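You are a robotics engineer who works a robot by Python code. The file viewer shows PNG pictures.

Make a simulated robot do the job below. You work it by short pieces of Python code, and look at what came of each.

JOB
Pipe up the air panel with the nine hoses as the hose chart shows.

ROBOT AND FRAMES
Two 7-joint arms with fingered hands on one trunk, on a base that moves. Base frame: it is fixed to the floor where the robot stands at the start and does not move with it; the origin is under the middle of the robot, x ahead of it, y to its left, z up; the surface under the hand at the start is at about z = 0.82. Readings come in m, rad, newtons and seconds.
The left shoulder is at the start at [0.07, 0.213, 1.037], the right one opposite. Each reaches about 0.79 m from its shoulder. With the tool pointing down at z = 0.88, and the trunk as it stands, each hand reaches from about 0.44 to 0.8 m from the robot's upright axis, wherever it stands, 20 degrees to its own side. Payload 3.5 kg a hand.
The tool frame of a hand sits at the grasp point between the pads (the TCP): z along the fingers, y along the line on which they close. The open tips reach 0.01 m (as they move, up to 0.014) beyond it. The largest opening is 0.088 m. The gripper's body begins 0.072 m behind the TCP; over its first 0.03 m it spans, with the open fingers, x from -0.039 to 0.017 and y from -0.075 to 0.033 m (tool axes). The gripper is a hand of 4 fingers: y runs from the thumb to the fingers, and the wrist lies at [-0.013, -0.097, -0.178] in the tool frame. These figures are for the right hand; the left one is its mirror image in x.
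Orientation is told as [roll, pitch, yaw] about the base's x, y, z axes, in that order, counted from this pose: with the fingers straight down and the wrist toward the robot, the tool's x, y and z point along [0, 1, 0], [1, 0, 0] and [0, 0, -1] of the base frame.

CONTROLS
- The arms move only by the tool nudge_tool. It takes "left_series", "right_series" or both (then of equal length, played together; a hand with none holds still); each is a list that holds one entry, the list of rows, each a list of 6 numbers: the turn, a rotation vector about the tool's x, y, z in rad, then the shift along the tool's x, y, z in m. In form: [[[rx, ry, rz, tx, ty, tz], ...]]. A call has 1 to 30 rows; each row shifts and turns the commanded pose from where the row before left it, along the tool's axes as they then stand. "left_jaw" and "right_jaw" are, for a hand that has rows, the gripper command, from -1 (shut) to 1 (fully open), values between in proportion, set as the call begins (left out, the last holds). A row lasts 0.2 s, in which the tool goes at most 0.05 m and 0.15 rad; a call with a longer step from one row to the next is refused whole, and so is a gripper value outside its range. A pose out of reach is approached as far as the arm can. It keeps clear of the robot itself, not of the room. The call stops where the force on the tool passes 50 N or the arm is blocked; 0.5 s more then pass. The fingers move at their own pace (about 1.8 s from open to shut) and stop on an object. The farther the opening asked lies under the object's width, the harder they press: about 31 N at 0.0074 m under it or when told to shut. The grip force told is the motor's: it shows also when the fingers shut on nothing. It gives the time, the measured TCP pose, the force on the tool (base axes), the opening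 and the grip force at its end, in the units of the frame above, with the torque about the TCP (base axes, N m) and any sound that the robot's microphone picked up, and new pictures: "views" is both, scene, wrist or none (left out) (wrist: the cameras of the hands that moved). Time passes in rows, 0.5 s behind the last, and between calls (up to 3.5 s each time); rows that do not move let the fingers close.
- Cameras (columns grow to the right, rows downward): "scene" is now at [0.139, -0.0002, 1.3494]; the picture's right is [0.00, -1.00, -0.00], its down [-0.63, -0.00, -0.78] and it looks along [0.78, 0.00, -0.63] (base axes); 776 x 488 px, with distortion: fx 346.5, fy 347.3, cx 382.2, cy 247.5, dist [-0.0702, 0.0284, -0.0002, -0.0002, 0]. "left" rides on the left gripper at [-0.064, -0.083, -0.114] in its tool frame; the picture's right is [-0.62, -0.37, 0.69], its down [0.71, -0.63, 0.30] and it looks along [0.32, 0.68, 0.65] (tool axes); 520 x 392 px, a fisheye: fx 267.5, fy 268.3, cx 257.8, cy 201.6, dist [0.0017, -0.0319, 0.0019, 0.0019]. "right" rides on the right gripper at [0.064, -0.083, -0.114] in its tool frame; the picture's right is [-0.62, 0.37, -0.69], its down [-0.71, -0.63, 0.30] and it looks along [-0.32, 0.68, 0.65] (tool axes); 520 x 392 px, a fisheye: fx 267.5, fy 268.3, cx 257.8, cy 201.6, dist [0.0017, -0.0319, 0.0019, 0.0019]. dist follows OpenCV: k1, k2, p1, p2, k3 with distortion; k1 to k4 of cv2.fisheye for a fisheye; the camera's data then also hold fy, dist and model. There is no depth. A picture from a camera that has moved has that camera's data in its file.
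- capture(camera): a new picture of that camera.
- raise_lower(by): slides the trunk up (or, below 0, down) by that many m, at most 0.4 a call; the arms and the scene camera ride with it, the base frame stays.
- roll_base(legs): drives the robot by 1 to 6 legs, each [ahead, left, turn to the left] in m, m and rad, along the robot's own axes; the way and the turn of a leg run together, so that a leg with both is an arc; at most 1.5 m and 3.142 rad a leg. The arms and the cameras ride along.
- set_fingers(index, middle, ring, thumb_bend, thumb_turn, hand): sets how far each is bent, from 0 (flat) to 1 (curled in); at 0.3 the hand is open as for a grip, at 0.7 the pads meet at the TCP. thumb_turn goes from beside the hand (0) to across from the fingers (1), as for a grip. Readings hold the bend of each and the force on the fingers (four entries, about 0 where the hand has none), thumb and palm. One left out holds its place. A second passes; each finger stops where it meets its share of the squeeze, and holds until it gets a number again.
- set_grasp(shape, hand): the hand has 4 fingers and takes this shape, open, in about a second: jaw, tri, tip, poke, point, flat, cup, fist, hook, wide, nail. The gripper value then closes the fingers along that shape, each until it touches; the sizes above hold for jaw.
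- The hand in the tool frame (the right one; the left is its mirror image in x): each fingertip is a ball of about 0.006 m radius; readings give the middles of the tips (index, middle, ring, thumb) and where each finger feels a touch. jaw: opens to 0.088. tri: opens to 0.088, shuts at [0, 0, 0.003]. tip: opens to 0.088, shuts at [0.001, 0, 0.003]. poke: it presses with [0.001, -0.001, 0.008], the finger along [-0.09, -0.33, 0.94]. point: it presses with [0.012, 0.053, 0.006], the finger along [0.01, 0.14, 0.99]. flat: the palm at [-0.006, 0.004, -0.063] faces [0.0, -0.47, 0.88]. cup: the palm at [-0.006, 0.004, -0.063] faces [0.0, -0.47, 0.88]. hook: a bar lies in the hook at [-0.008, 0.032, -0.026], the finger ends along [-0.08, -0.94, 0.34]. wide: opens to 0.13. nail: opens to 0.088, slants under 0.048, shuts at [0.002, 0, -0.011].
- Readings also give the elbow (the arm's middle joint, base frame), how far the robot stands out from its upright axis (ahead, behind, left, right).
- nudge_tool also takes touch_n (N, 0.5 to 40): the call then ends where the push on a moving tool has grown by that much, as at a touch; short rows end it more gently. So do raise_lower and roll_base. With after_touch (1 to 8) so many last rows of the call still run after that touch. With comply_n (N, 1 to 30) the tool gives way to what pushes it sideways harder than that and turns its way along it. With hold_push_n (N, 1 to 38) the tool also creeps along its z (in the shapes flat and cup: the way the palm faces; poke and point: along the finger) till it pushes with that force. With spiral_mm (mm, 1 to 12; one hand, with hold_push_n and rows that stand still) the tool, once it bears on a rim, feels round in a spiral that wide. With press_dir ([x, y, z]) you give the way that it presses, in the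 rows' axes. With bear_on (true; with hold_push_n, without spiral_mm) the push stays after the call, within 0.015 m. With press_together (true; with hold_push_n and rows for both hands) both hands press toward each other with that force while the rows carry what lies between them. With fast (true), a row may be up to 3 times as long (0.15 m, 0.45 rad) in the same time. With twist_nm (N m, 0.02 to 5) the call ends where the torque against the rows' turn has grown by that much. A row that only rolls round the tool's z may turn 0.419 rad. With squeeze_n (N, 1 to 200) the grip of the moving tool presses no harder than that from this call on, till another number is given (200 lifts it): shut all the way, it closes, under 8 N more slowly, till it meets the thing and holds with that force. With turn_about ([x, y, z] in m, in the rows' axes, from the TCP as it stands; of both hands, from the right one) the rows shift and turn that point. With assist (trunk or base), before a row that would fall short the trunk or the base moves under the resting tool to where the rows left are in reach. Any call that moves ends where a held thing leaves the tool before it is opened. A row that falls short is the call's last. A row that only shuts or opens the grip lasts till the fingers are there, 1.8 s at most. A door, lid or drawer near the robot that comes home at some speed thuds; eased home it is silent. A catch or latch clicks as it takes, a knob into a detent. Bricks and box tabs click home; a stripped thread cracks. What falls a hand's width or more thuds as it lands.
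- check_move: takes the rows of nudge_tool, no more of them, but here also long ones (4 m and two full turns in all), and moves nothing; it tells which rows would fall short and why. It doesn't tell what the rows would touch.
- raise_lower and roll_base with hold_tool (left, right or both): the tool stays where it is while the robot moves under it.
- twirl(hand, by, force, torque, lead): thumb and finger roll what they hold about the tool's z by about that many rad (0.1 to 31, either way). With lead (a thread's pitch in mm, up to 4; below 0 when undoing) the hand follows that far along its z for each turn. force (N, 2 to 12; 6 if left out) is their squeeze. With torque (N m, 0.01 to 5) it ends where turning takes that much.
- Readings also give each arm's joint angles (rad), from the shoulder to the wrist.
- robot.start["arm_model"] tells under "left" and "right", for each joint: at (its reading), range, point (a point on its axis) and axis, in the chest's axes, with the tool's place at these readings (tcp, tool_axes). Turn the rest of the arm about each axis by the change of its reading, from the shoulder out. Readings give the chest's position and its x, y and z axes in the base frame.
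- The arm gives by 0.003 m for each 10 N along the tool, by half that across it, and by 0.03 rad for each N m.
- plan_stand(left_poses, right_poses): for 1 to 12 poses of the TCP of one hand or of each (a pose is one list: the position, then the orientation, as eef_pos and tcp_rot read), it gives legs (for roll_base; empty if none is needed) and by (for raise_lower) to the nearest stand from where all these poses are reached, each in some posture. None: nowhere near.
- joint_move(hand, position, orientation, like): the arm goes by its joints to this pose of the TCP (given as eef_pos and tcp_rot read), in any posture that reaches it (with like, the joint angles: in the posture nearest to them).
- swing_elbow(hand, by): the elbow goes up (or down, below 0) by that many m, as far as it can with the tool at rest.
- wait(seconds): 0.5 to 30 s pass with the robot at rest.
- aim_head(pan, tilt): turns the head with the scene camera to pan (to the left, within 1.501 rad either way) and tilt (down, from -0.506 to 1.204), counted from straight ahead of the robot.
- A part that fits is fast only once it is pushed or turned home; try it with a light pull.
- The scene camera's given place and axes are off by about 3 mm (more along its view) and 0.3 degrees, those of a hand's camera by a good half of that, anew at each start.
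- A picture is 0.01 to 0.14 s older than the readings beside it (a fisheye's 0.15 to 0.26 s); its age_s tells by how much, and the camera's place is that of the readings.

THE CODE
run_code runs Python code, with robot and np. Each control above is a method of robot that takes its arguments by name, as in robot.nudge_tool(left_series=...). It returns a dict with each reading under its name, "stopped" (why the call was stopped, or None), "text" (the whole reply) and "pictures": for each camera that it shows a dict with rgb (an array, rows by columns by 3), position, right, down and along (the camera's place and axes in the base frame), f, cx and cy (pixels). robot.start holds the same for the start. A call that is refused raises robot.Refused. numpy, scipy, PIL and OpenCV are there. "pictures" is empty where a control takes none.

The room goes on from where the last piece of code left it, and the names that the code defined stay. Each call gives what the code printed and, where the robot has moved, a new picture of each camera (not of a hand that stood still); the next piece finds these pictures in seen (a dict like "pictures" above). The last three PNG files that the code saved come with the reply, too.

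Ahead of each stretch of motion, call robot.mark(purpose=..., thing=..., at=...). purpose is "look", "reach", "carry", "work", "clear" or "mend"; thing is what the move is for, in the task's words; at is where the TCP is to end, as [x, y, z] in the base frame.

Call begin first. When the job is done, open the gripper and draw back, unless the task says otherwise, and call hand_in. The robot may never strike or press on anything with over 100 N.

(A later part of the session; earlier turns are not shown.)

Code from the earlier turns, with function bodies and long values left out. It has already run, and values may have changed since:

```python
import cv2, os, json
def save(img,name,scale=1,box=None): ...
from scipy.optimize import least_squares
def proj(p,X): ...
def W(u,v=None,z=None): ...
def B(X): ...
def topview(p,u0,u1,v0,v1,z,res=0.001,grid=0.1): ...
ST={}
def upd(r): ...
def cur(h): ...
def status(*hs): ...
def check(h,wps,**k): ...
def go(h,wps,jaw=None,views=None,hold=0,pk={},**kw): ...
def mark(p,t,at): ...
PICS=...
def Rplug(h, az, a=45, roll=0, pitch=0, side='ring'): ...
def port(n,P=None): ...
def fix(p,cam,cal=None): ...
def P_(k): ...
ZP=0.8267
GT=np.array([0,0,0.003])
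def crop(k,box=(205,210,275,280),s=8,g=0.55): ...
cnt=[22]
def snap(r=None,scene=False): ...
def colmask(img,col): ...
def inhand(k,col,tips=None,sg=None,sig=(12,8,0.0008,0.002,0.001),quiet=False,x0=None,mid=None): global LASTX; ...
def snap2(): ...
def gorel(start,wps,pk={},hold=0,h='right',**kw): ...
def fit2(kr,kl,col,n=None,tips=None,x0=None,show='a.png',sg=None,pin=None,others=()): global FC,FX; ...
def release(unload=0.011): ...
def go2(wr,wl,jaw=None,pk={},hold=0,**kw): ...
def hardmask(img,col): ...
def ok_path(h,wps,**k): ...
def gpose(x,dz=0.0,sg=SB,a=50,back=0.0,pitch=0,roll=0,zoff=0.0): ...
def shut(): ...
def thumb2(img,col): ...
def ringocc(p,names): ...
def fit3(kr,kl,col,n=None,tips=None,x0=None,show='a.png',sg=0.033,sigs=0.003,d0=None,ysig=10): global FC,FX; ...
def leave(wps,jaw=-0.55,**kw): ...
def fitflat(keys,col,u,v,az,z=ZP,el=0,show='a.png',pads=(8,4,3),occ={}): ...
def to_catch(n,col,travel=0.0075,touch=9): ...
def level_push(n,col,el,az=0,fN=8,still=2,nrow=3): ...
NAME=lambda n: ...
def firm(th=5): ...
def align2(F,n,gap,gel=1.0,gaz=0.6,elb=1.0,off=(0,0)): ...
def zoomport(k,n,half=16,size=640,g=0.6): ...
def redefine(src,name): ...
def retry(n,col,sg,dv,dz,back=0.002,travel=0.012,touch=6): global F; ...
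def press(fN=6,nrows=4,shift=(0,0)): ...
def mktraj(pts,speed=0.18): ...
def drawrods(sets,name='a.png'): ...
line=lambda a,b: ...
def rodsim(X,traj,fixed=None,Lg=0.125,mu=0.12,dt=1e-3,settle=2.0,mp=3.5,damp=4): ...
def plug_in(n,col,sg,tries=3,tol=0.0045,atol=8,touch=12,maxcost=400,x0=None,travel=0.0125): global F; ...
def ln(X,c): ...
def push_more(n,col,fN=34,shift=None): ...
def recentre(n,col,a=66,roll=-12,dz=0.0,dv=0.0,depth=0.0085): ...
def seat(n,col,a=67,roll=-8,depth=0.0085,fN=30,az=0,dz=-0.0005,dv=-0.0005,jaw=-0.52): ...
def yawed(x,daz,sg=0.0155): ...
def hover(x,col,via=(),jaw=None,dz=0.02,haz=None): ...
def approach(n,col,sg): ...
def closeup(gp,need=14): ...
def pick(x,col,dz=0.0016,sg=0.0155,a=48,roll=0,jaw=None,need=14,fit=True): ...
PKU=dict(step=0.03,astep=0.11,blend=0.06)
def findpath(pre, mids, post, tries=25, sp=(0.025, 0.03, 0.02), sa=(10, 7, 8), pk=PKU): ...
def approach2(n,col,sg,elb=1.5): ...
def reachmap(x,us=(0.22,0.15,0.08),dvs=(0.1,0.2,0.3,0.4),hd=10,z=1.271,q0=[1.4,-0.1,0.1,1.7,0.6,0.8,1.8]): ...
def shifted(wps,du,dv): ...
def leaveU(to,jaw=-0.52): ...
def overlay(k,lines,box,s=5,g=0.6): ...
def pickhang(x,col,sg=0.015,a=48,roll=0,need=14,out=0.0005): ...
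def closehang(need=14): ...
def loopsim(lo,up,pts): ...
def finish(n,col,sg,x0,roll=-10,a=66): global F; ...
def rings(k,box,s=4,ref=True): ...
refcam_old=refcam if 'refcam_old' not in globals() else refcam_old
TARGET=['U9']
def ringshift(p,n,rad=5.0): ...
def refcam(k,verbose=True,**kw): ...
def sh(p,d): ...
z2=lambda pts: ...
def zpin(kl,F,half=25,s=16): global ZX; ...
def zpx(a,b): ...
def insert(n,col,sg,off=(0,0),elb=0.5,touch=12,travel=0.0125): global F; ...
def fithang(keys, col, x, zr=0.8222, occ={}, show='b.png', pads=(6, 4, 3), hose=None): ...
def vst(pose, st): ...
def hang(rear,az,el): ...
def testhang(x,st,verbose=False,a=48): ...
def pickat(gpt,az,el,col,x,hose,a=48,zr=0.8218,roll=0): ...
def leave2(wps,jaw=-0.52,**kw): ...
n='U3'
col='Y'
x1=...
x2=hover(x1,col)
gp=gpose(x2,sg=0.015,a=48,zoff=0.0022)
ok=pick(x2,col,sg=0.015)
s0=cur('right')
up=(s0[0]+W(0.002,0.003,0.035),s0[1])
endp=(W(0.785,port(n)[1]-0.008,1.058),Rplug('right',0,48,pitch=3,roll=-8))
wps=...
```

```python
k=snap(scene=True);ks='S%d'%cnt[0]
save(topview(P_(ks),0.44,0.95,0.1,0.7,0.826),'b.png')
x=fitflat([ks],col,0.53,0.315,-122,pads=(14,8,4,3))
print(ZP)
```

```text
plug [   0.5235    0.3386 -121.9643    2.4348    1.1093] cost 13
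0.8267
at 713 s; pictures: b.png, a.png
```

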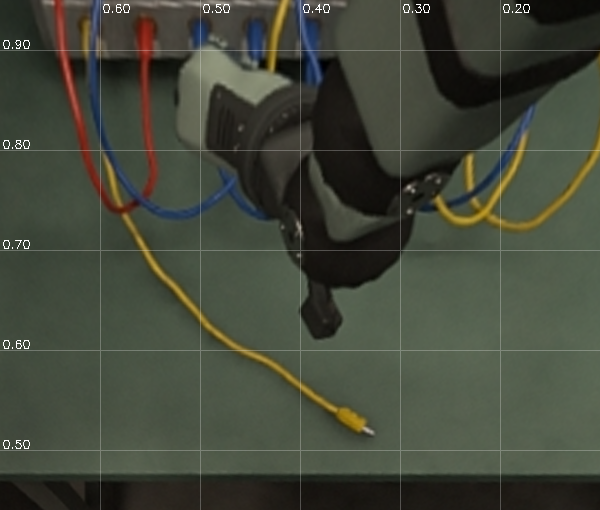

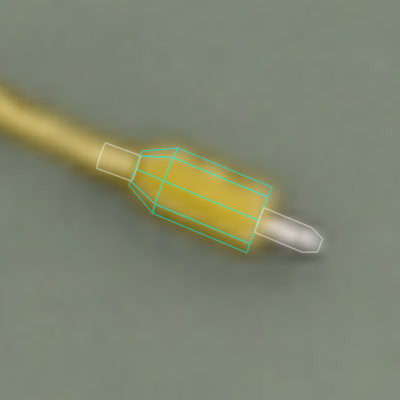

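```python
m=(W(0.58,0.39,0.96),Rplug('right',-75,48))
for daz in(0,6,12):
    xx=yawed(x,daz)
    hv=gpose(xx,dz=0.0206,sg=0.0155,a=48);gp=gpose(xx,sg=0.015,a=48,zoff=0.001)
    print(daz,ok_path('right',[m,hv],step=0.04,blend=0.05),ok_path('right',[m,hv,gp],step=0.04,blend=0.02),
          [ok_path('right',[m,vst(hv,s_),vst(gp,s_)],step=0.04,blend=0.02) for s_ in((0.1486,0.50,10),(0.1486,0.52,10),(0.1486,0.54,10))])
```

```text
0 False False [False, False, False]
6 False False [False, False, False]
12 False False [False, False, False]
at 713 s; pictures: scene
```

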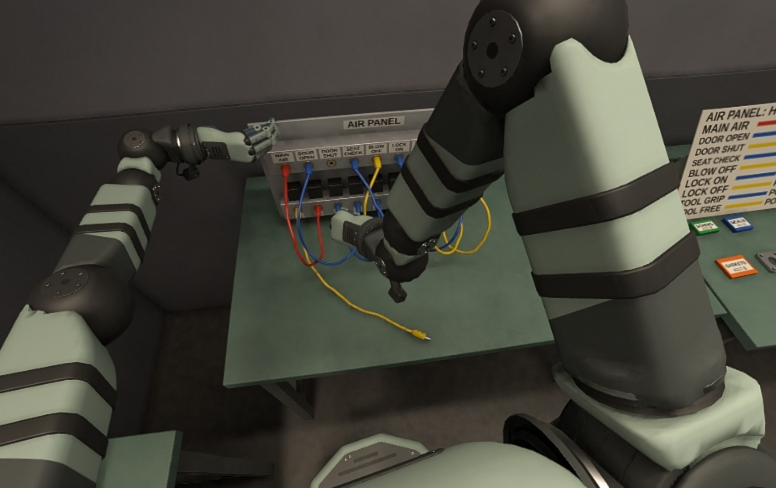

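```python
hv=gpose(x,dz=0.0206,sg=0.0155,a=48);gp=gpose(x,sg=0.015,a=48,zoff=0.001)
check('right',[m,hv,gp],step=0.04,blend=0.02)
for m in ((W(0.60,0.35,0.98),Rplug('right',-70,48)),(W(0.60,0.37,0.96),Rplug('right',-65,48,pitch=-8)),(W(0.62,0.33,1.0),Rplug('right',-60,48,pitch=-8))):
  print(ok_path('right',[m]))
  for daz,a_,ro in((0,48,0),(8,48,0),(0,44,0),(0,48,-8),(0,48,8)):
    xx=yawed(x,daz)
    hv=gpose(xx,dz=0.0206,sg=0.0155,a=a_,roll=ro);gp=gpose(xx,sg=0.015,a=a_,zoff=0.001,roll=ro)
    print('  ',daz,a_,ro,ok_path('right',[m,hv,gp],step=0.04,blend=0.02),
          [ok_path('right',[m,vst(hv,s_),vst(gp,s_)],step=0.04,blend=0.02) for s_ in((0.1486,0.50,10),(0.1486,0.52,10),(0.1486,0.54,10))])
```

```text
check right 17 right hand would fall short: row 8, 9, 10, 11, 12, 13, 14, 15 (row 8: joint 6 at its end (1 is at the shoulder); short by 0.015 m and 0.105 rad; the last pose is in reach with the trunk moved by -0.1 m; with assist the robot looks for a place from which the rows are in reach)
right fingertips at the last pose, as now bent (base frame): [[0.592, 0.247, 0.826], [0.602, 0.274, 0.862], [0.598, 0.273, 0.876], [0.583, 0.255, 0.829]]
True
   0 48 0 False [True, True, True]
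   8 48 0 False [True, True, True]
   0 44 0 True [True, True, True]
   0 48 -8 True [True, True, True]
   0 48 8 False [False, False, True]
True
   0 48 0 False [True, True, True]
   8 48 0 False [True, True, True]
   0 44 0 True [True, True, True]
   0 48 -8 True [True, True, True]
   0 48 8 False [False, True, True]
True
   0 48 0 False [True, True, True]
   8 48 0 False [True, True, True]
   0 44 0 True [True, True, True]
   0 48 -8 True [True, True, True]
   0 48 8 False [False, True, True]
at 713 s; pictures: scene
```

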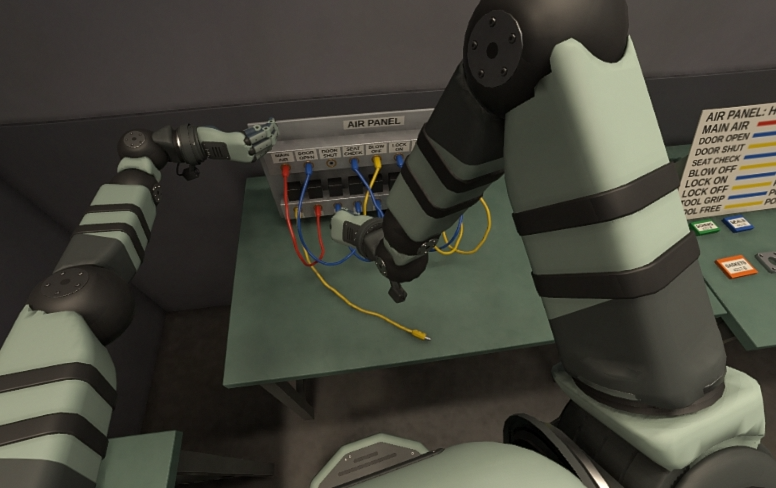

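```python
m=(W(0.60,0.36,0.97),Rplug('right',-68,46,pitch=-4))
hv=gpose(x,dz=0.0206,sg=0.0155,a=44);gp=gpose(x,sg=0.015,a=44,zoff=0.001)
print(ok_path('right',[m,hv],step=0.04,blend=0.05),ok_path('right',[m,hv,gp],step=0.04,blend=0.02))
mark('mend','dropped plug of the yellow hose from port 1',gp[0])
if ok_path('right',[m,hv],step=0.04,blend=0.05):
    r=go('right',[m,hv],hold=2,jaw=-0.52,squeeze_n=20,pk=dict(step=0.04,blend=0.05));status('right')
    k=snap();x2=fitflat([k],col,*x[:3],show='b.png')
```

```text
True True
t 717.6 stopped None | base [0.1487 0.4735] hd 9.9 chest z 1.2708
  right p [0.5348 0.353  0.8479] F [ 0.7  0.2 -0.3] T [0.05 0.03 0.02] w 0.02 g 0.0 ff [0.0, 0.0, 0.0, 0.1, 0.1, 0.0] 
    q [1.487, -0.407, 0.428, 1.415, 1.426, -0.23, 0.648] elbow [0.4871 0.4435 1.2241]
  >> right joints allow a turn about the tool's z of: [0.0, -4.014]
plug [   0.5245    0.3402 -122.3646   -0.9056    6.3089] cost 66
at 718 s; pictures: scene, right, b.png
```

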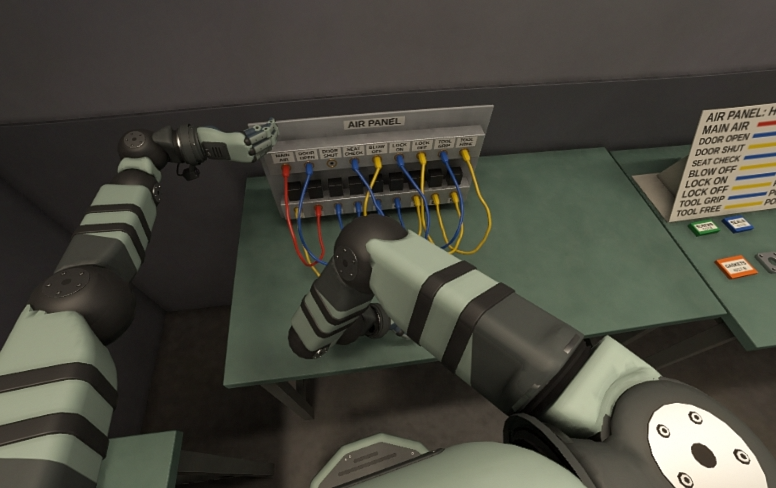

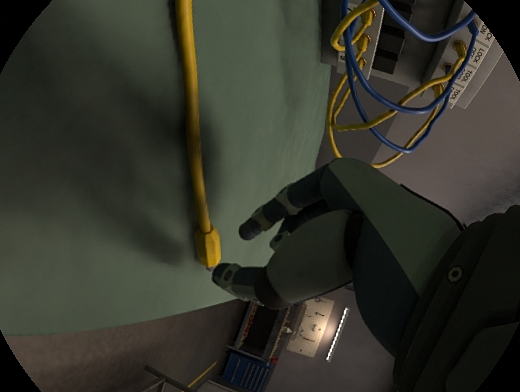

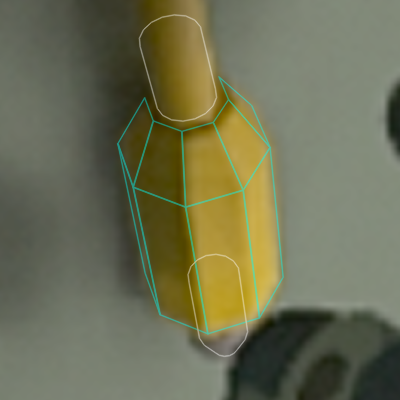

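```python
x2[:2]=[0.5240,0.3394];x2[2]=-122.2
gp=gpose(x2,sg=0.015,a=44,zoff=0.0016)
r=go('right',[gp],pk=dict(step=0.009),hold=1)
s1=cur('right');tips=np.array(ST['right_fingertips'])
print('aim err',B(s1[0]-gp[0]),'F',B(ST['right_contact_force']),ST['right_finger forces'],'grip pt',B(s1[0]+s1[1]@GT),'tips',[B(s1[0]+s1[1]@t_) for t_ in tips[[0,3]]])
```

```text
aim err [ 0.0003 -0.0011  0.0005] F [-0.7592  0.2712 -0.5   ] [0.1, 0.1, 0.0, 0.0, 0.1, 0.0] grip pt [0.5323 0.351  0.8288] tips [array([0.545 , 0.3415, 0.8275]), array([0.5168, 0.3607, 0.8288])]
at 719 s; pictures: scene, right
```

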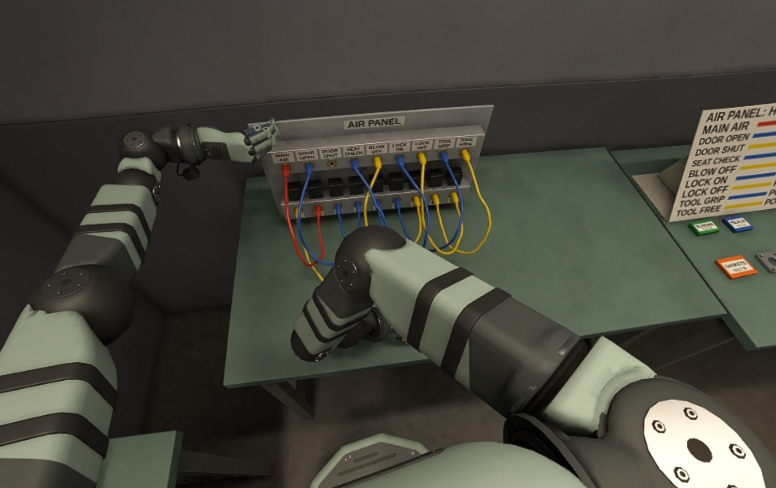

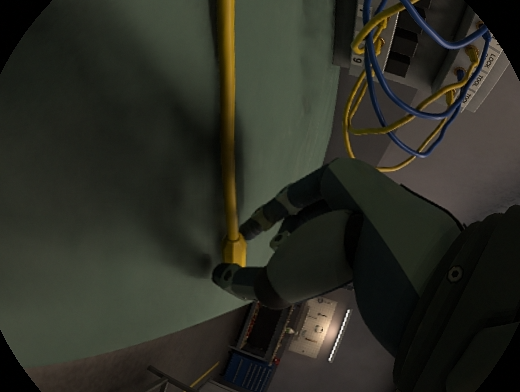

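```python
closehang()
k=snap();ct,tt,im=inhand(k,col,sg=0.015,sig=(12,3,0.0008,0.002,0.002));save(im,'a.png');print(B(cur('right')[0]+cur('right')[1]@GT))
```

```text
g 20.2 [19.8, 0.0, 0.0, 0.0, 19.9, 0.1]
t 720.1 stopped None | base [0.1487 0.4735] hd 9.9 chest z 1.2708
  right p [0.5334 0.3528 0.8311] F [-0.7 -0.7 -0.2] T [ 0.02 -0.03  0.  ] w 0.0075 g 20.2 ff [19.8, 0.0, 0.0, 0.0, 19.9, 0.1] 
    q [1.431, -0.414, 0.394, 1.353, 1.405, -0.223, 0.63] elbow [0.4843 0.4462 1.2063]
  >> right joints allow a turn about the tool's z of: [0.0, -3.665]
[[0.0015, 0.0091, 0.003], [-0.0068, -0.0025, -0.0436], [-0.021, -0.0052, -0.0505], [0.0005, -0.011, 0.0014]] [[0.0006, 0.0054, 0.0036], None, None, [-0.0005, -0.0072, 0.0024]]
R250 pitch -5.7 yaw -14.2 dy 1.2 dw 2.1 s 16.4 roll 28 hose -16 -13 cost 218 sd [1.3 2. ] tip [-22.2  -7.1  20.6]
[0.5323 0.351  0.8289]
at 720 s; pictures: scene, right, a.png
```

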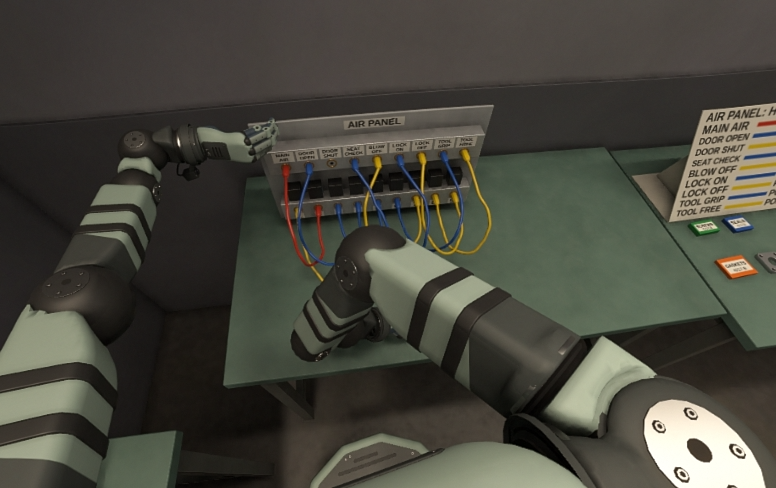

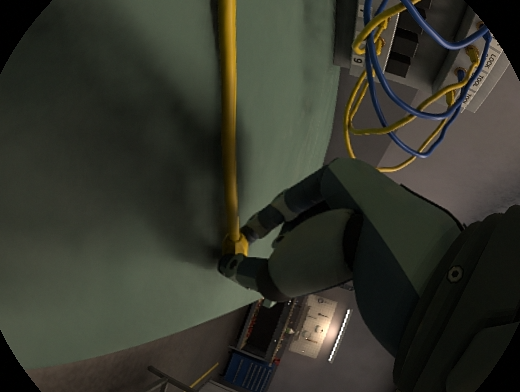

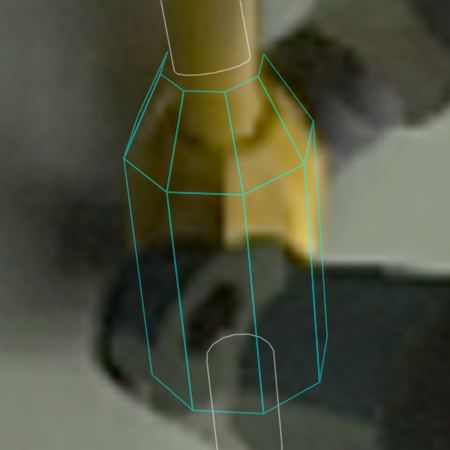

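```python
mark('carry','free plug of the yellow hose from port 1 to DOOR SHUT',W(port(n)+[-0.02,0,0.005]))
s0=cur('right');k0=k
r=go('right',[(s0[0]+W(0.004,0.002,0.03),s0[1])],pk=dict(step=0.015),hold=2);status('right');print(ST['right_fingertips'],ST['right_touch'])
k=snap();ct,tt,im=inhand(k,col,sg=0.015,sig=(12,3,0.0008,0.002,0.002),x0=[4,0,0,0.002,0.015,0,-10,0])
save(np.hstack([cv2.resize(crop(q,(205,215,275,285),6),(450,450)) for q in('R246',k0,k)]+[im]),'a.png')
```

```text
t 721.5 stopped None | base [0.1486 0.4736] hd 9.9 chest z 1.2704
  right p [0.5365 0.3553 0.8619] F [-0.5  0.5 -0.8] T [ 0.02 -0.01 -0.03] w 0.0073 g 20.4 ff [19.8, 0.0, 0.0, 0.0, 19.9, 0.0] 
    q [1.55, -0.415, 0.428, 1.466, 1.391, -0.272, 0.658] elbow [0.4884 0.4493 1.2369]
  >> right joints allow a turn about the tool's z of: [0.0, -4.363]
[[0.0021, 0.0088, 0.0025], [-0.0065, -0.0005, -0.0499], [-0.0224, -0.0035, -0.0554], [0.0005, -0.011, 0.0014]] [[0.0005, 0.0056, 0.003], None, None, [0.0, -0.0068, 0.0022]]
R251 pitch 1.6 yaw 3.6 dy 2.0 dw 2.5 s 18.4 roll 3 hose -15 1 cost 193 sd [1.3 1.4] tip [-21.2   2.9  25.3]
at 722 s; pictures: scene, right, a.png
```

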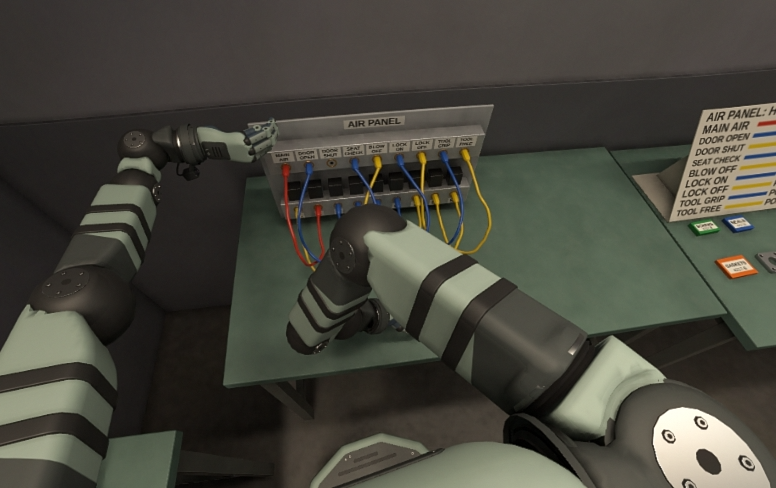

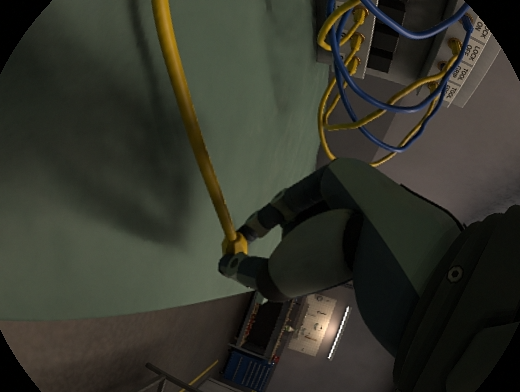

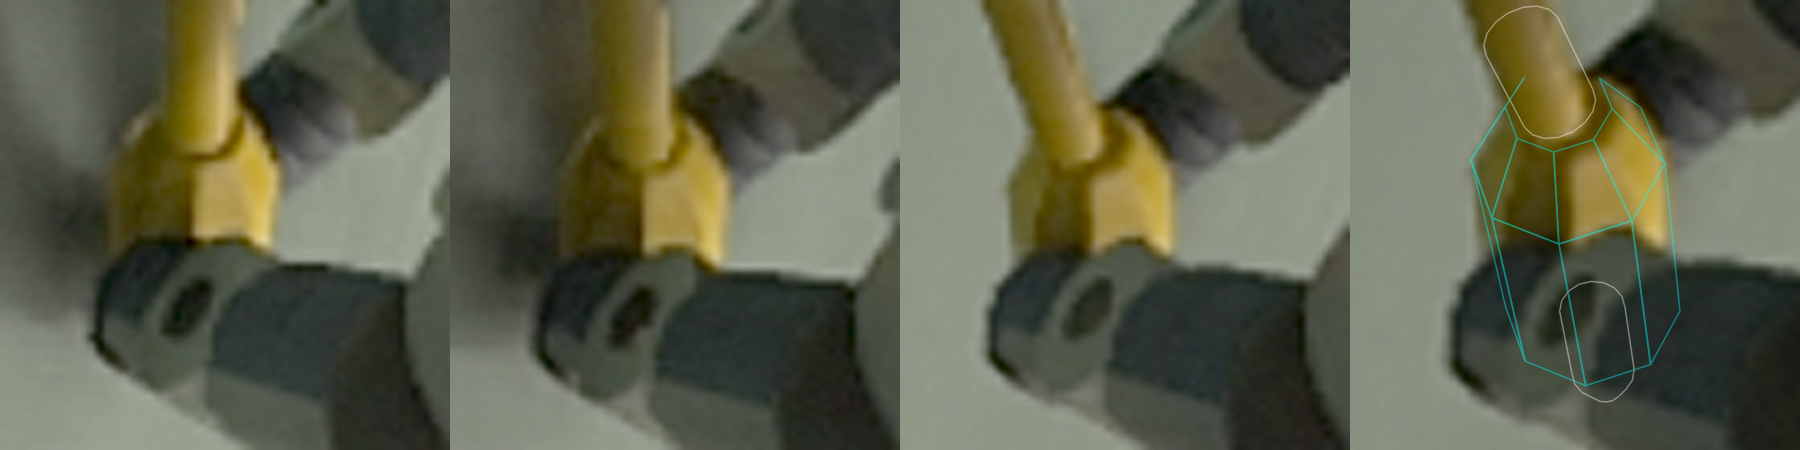

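```python
k1=k
r=upd(robot.wait(seconds=3));status('right');print(ST['right_fingertips'],ST['right_touch'])
k=snap()
save(np.hstack([cv2.resize(crop(q,(215,225,260,270),10),(450,450)) for q in(k0,k1,k)]),'a.png')
for q in(k0,k1,k):
    cm=colmask(PICS[q]['rgb'],'Y')[242:250,215:260];xs=np.arange(215,260);print(q,round(float((cm*xs).sum()/cm.sum()),2),round(float(cm.sum()/8),2))
```

```text
t 724.5 stopped None | base [0.1487 0.4735] hd 9.9 chest z 1.2703
  right p [0.5367 0.3554 0.8619] F [ 0.7 -0.9  0.3] T [-0.02 -0.   -0.05] w 0.0073 g 20.0 ff [19.2, 0.0, 0.0, 0.1, 19.3, 0.0] 
    q [1.55, -0.415, 0.428, 1.466, 1.391, -0.272, 0.658] elbow [0.4884 0.4493 1.2369]
[[0.0021, 0.0088, 0.0025], [-0.0065, -0.0005, -0.0499], [-0.0224, -0.0035, -0.0554], [0.0037, -0.0113, 0.0009]] [[0.0023, 0.0062, 0.0032], None, None, [0.0014, -0.0074, 0.0024]]
R250 234.5 25.98
R251 234.37 24.59
R252 233.09 24.65
at 725 s; pictures: scene, a.png
```

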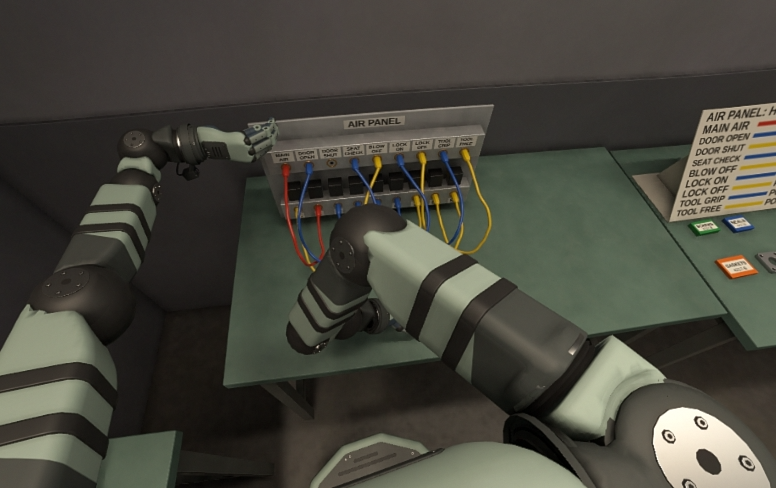

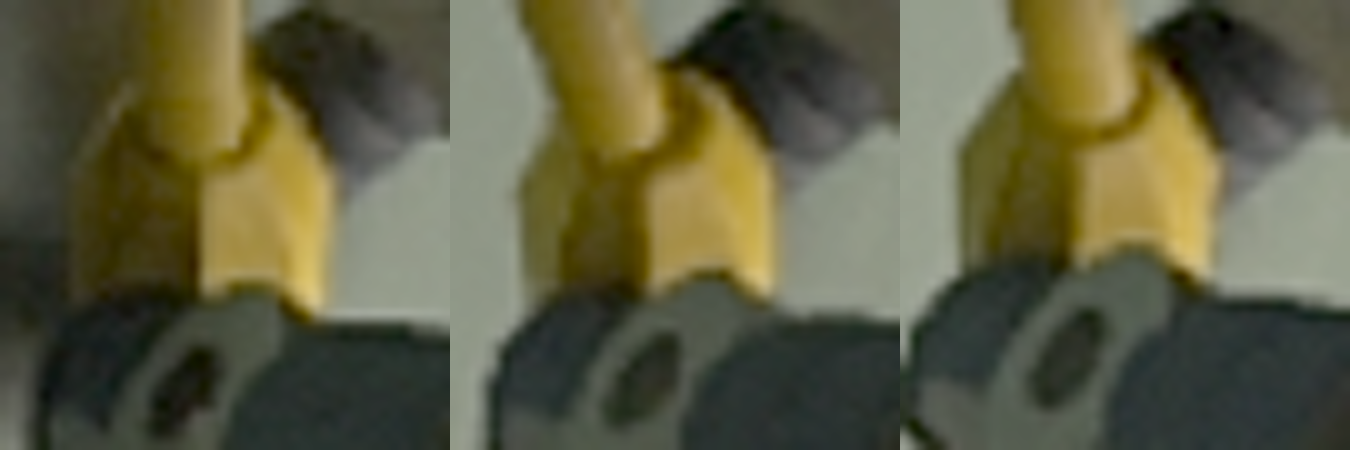

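```python
k2=k
r=upd(robot.wait(seconds=2));status('right');print(ST['right_fingertips'],ST['right_touch'])
k=snap()
save(np.hstack([cv2.resize(crop(q,(215,225,260,270),10),(450,450)) for q in(k1,k2,k)]),'a.png')
for q in(k1,k2,k):
    cm=colmask(PICS[q]['rgb'],'Y')[242:250,215:260];xs=np.arange(215,260);print(q,round(float((cm*xs).sum()/cm.sum()),2),round(float(cm.sum()/8),2))
```

```text
t 726.5 stopped None | base [0.1487 0.4735] hd 9.9 chest z 1.2703
  right p [0.5366 0.3554 0.8619] F [-0.7  0.5  0.2] T [-0.04  0.    0.  ] w 0.0073 g 20.2 ff [19.5, 0.1, 0.1, 0.0, 19.6, 0.1] 
    q [1.55, -0.415, 0.428, 1.466, 1.391, -0.272, 0.658] elbow [0.4884 0.4493 1.2369]
[[0.0021, 0.0088, 0.0025], [-0.0065, -0.0005, -0.0499], [-0.0224, -0.0035, -0.0554], [0.0017, -0.0114, 0.0024]] [[0.0025, 0.0062, 0.0035], None, None, [0.0015, -0.007, 0.0022]]
R251 234.37 24.59
R252 233.09 24.65
R253 233.72 24.28
at 727 s; pictures: scene, a.png
```

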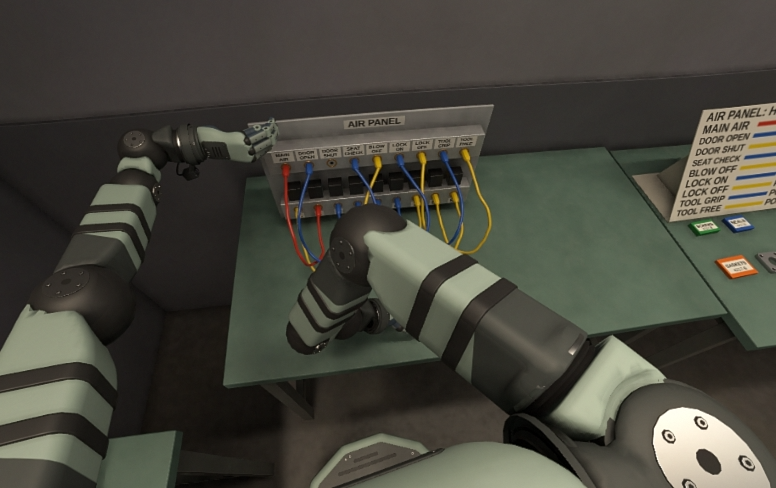

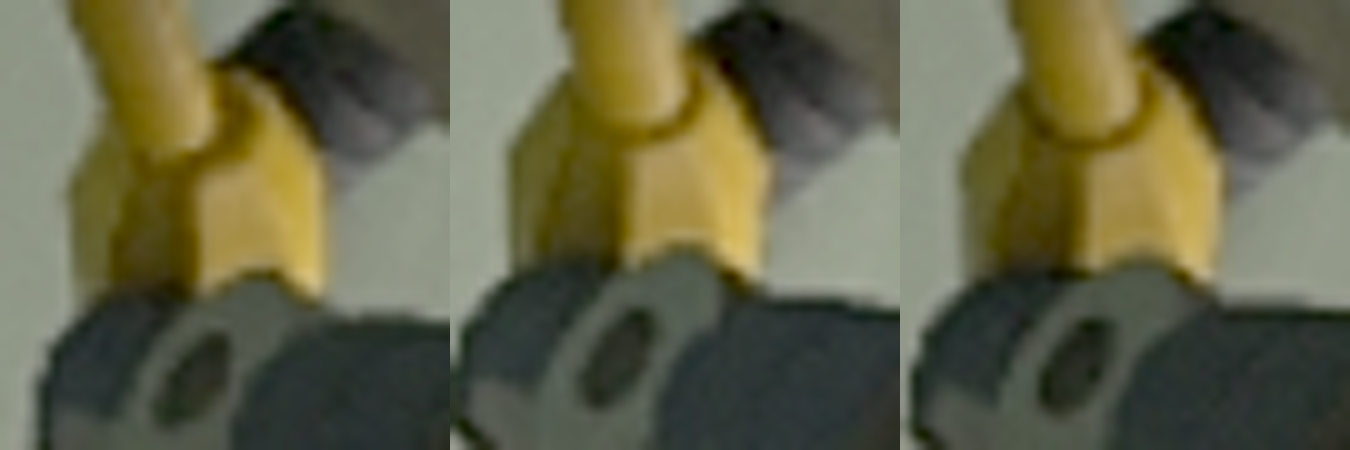

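```python
endp=(W(0.785,port(n)[1]-0.008,1.058),Rplug('right',0,46,pitch=3,roll=-8))
wps=findpath([],[(0.585,0.375,0.94,-80,-3,0),(0.635,0.435,1.035,-38,2,-3),(0.737,0.49,1.072,-8,4,-6)],[endp],tries=60,sp=(0.012,0.018,0.01),sa=(8,5,6))
if wps:
    r=go('right',wps,pk=PKU,hold=1);status('right');print(ST['right_fingertips'])
    if not r['stopped']:
        H0=-10;HS=15
        kr,kl=snap2()
        F=fit2(kr,kl,col,n,sg=0.0165,x0=[5,0,0,0.001,0.0165,0,-12,0,0,0],show='b.png');zpin(kl,F)
```

```text
try 0 [array([0.585, 0.375, 0.94 ]), array([0.635, 0.435, 1.035]), array([0.737, 0.49 , 1.072])]
t 732.1 stopped None | base [0.1487 0.4735] hd 9.9 chest z 1.2723
  right p [0.7867 0.4899 1.0579] F [ 0.5 -0.3 -0.3] T [-0.01 -0.02  0.02] w 0.0073 g 20.1 ff [19.6, 0.0, 0.0, 0.1, 19.6, 0.0] 
    q [2.18, 0.194, 0.363, 1.705, -0.108, 0.276, -1.854] elbow [0.5097 0.2731 1.414 ]
  >> right joints allow a turn about the tool's z of: [2.967, -1.396]
[[0.0021, 0.0088, 0.0025], [-0.0065, -0.0005, -0.0499], [-0.0224, -0.0035, -0.0554], [0.0009, -0.0114, 0.0022]]
R254 pitch 2.9 yaw -1.0 dy 0.1 dw 1.4 s 15.2 gapL [ 0.2 -1.4] cost 250 | tip rel U3 [-50.5 -10.3  26.9] az -0.4 el 6.4
at 732 s; pictures: scene, right, b.png, a.png
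```

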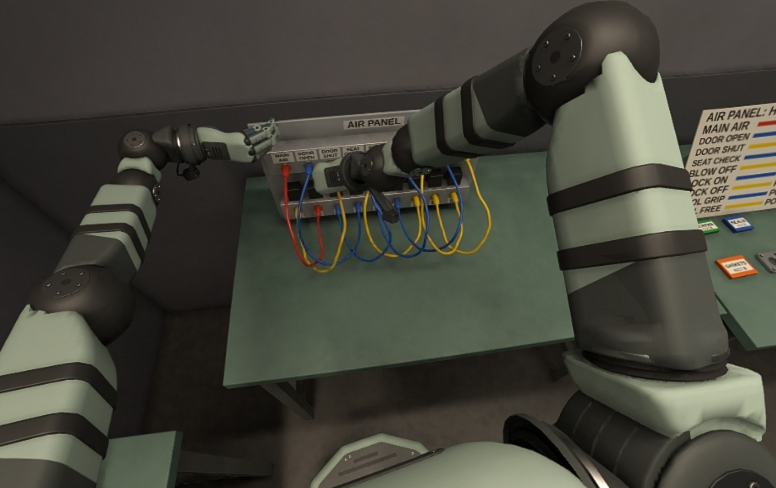

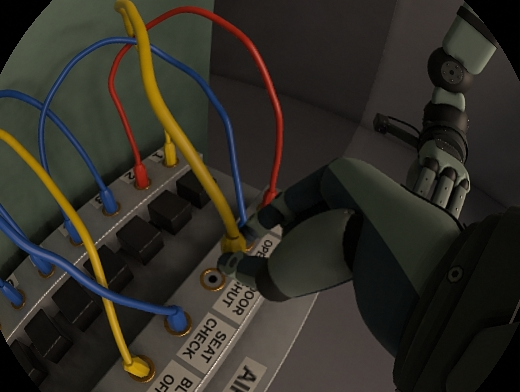

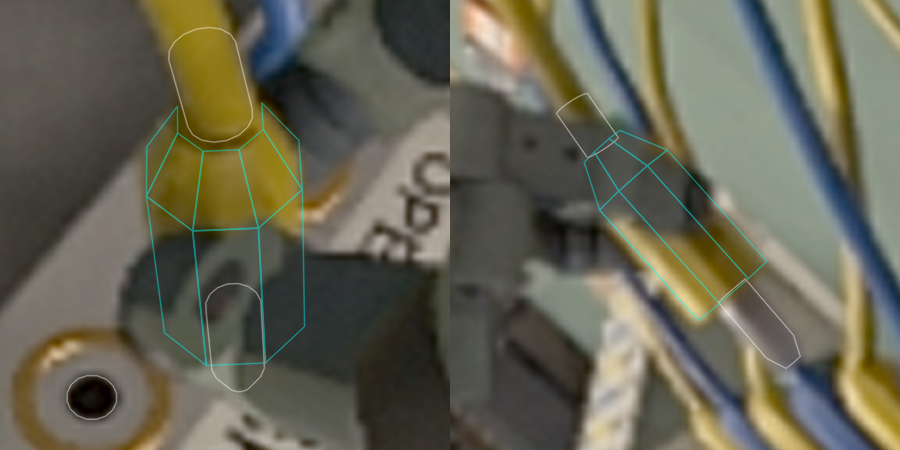

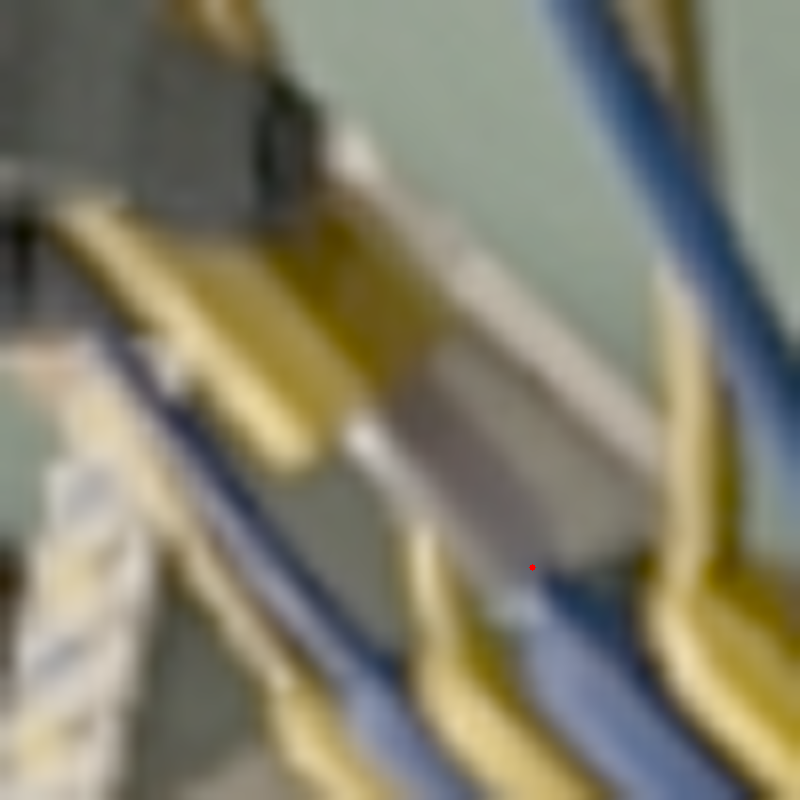

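```python
sg=0.0155
F=fit2(kr,kl,col,n,show=None,sg=sg,x0=FX,pin=zpx(522,570))
mark('carry','yellow hose plug into DOOR SHUT',W(port(n)+[-0.02,0,0.003]))
w=align2(F,n,0.0078,elb=0,gaz=0.6,off=(0.0,0.0))
r=gorel(F['tool'],[(w[0]+W(-0.018,0,0.004),w[1]),w],pk=dict(step=0.022,blend=0.015),hold=2);status('right')
kr,kl=snap2();F=fit2(kr,kl,col,n,show='b.png',sg=sg,x0=FX);zpin(kl,F)
```

```text
R254 pitch 2.5 yaw -1.1 dy 0.0 dw 1.4 s 15.2 gapL [ 0.3 -1.5] cost 251 | tip rel U3 [-50.6 -10.4  27.1] az -0.5 el 6.9
t 733.4 stopped None | base [0.1487 0.4735] hd 9.9 chest z 1.2723
  right p [0.8261 0.4994 1.0339] F [-0.4 -0.9  0.3] T [0.01 0.   0.  ] w 0.0073 g 19.6 ff [19.6, 0.0, 0.0, 0.0, 19.6, 0.1] 
    q [2.032, 0.147, 0.375, 1.389, -0.105, 0.012, -1.782] elbow [0.529  0.2866 1.3782]
  >> right joints allow a turn about the tool's z of: [3.142, -1.571]
R255 pitch 3.8 yaw -0.1 dy 1.1 dw 2.5 s 16.9 gapL [-0.1 -0.1] cost 41 | tip rel U3 [-10.5   0.9  -2.4] az 0.4 el -1.3
at 733 s; pictures: scene, right, b.png, a.png
```

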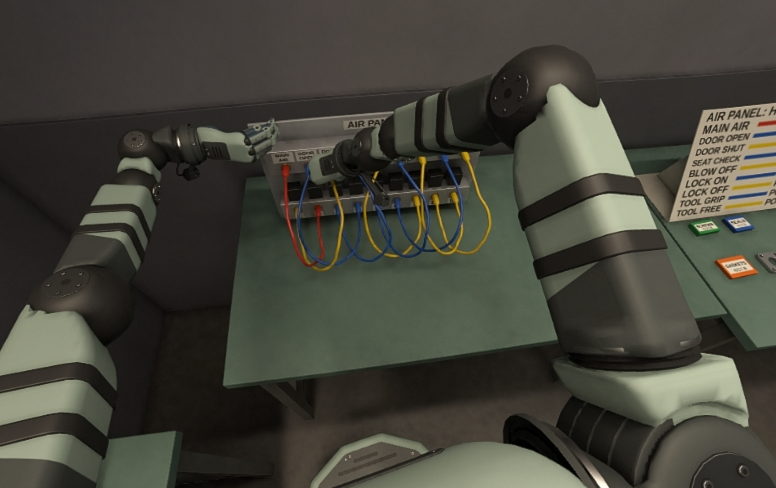

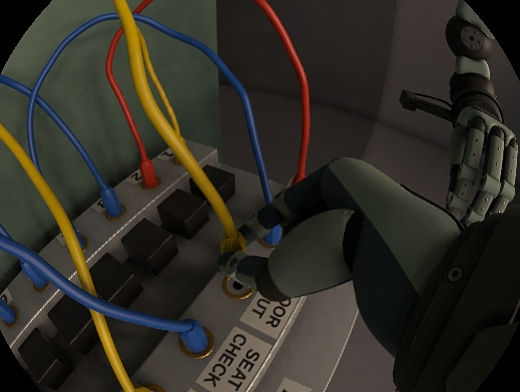

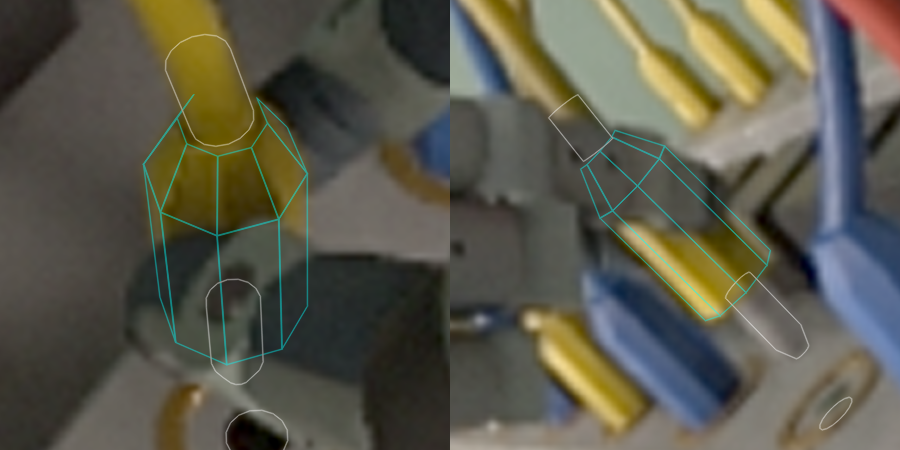

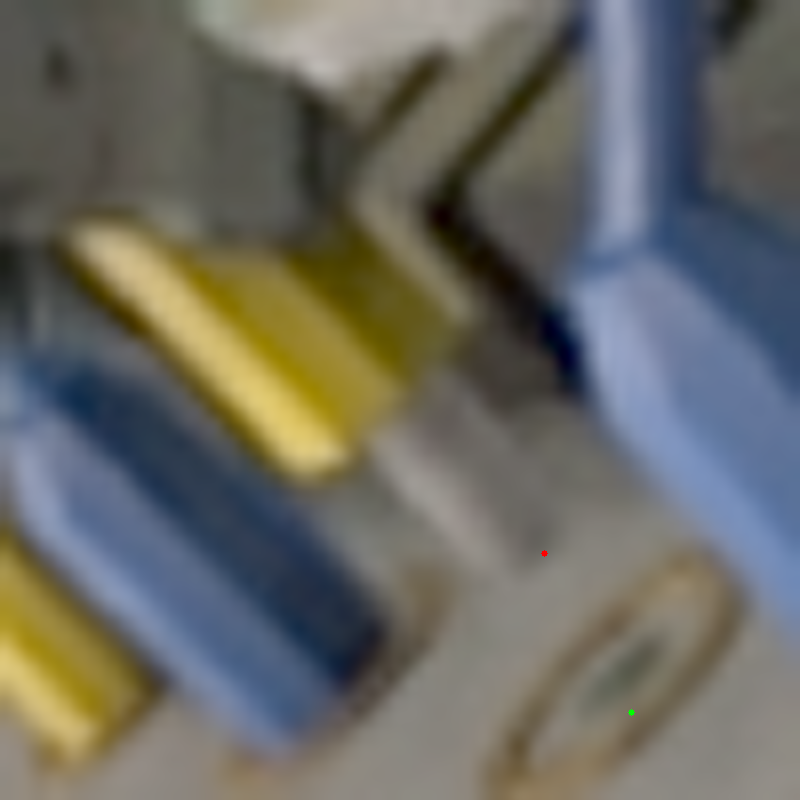

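```python
p0=refcam_old(kl,verbose=True);print(ringshift(p0,n),proj(p0,W(port(n))),zpx(620,677),proj(F['pl'],W(port(n))))
hole=zpx(620,677);MAN=[hole-proj(p0,W(port(n)))];print(MAN)
def refcam(k,verbose=True,**kw):
    p=refcam_old(k,verbose=verbose,**kw)
    if k[0]=='L':
        if MAN[0] is not None: d,s=MAN[0],1
        else: d,s=ringshift(p,TARGET[0])
        if d is not None and s>0.04 and np.abs(d).max()<4.9 and np.linalg.norm(d)>1.0:
            X=W(port(TARGET[0]));uv=proj(p,X)+d
            x=least_squares(lambda x:np.r_[(proj(fix(p,'x',{'x':x}),X)-uv)/0.05,x[:3]/0.003,x[3:]/0.0015],np.zeros(6),x_scale=0.001).x;p=fix(p,'x',{'x':x})
    return p
pin=zpx(526,560)
F=fit2(kr,kl,col,n,show='b.png',sg=sg,x0=FX,pin=pin);zpin(kl,F)
pr=refcam(kr)
```

```text
L255 no rings
(None, 0) [411.9489 144.0249] [411.25   141.8125] [411.9489 144.0249]
[array([-0.6989, -2.2124])]
R255 pitch 2.6 yaw -0.8 dy 1.4 dw 2.6 s 17.4 gapL [-0.1  1.5] cost 70 | tip rel U3 [-9.4  1.  -1.2] az -0.0 el 0.1
R255 ['U3'] corr [ 0.3  1.1 -0.3  0.8 -0.2  0.1] res 0.07
at 733 s; pictures: b.png, a.png
```

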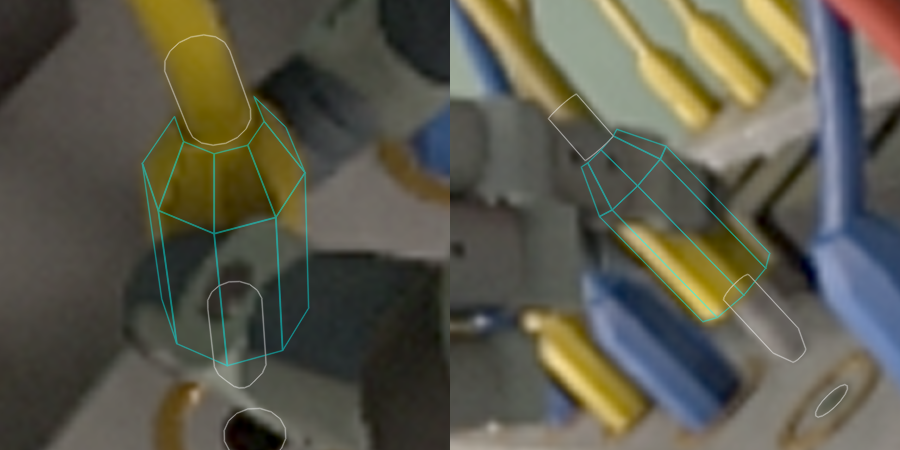

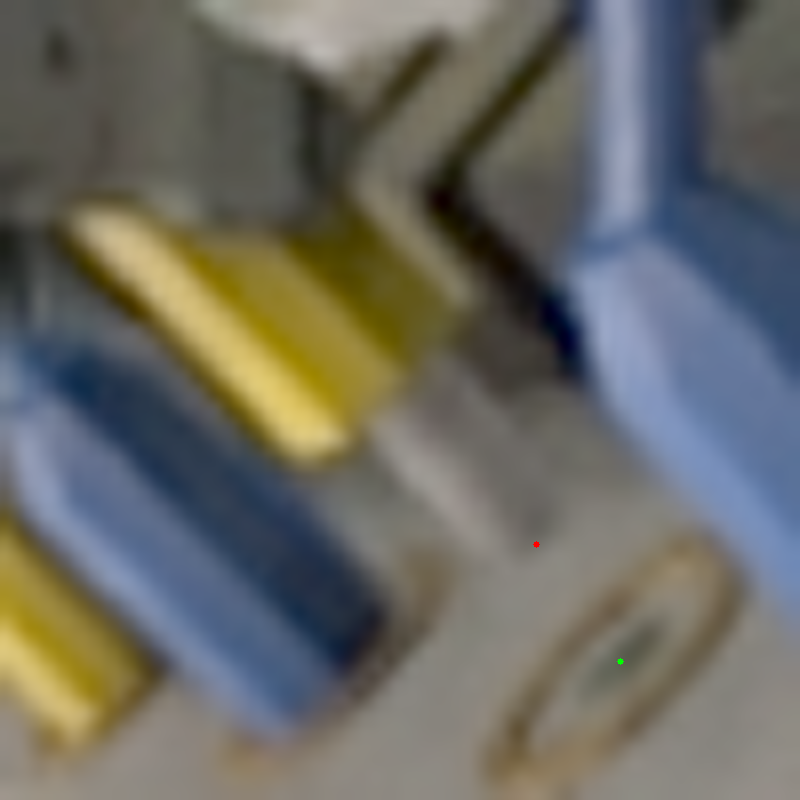

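```python
mark('work','push the yellow hose plug into DOOR SHUT',W(port(n)+[-0.02,0,0.003]))
dp=insert(n,col,0.0168,off=(0.0,-0.0004),elb=0.0);print(dp)
```

```text
t 735.2 stopped None | base [0.1485 0.4735] hd 9.9 chest z 1.2721
  right p [0.8451 0.5001 1.0347] F [-8.4 -0.8  0.3] T [ 0.01  0.02 -0.01] w 0.0074 g 20.1 ff [20.2, 0.0, 0.0, 0.0, 20.8, 0.0] 
    q [1.983, 0.133, 0.374, 1.255, -0.115, -0.08, -1.773] elbow [0.532  0.2959 1.3642]
  >> right joints allow a turn about the tool's z of: [2.967, -1.047]
R256 pitch 3.3 yaw -0.7 dy -1.1 dw 1.5 s 14.7 gapL [-0.7  2.5] cost 122 | tip rel U3 [ 6.9 -0.2  1.3] az 0.1 el -1.1
L256 U3 depth 7.6 dz 2.8 cost 17
0.0076056365435969615
at 735 s; pictures: scene, right, c.png, b.png
```

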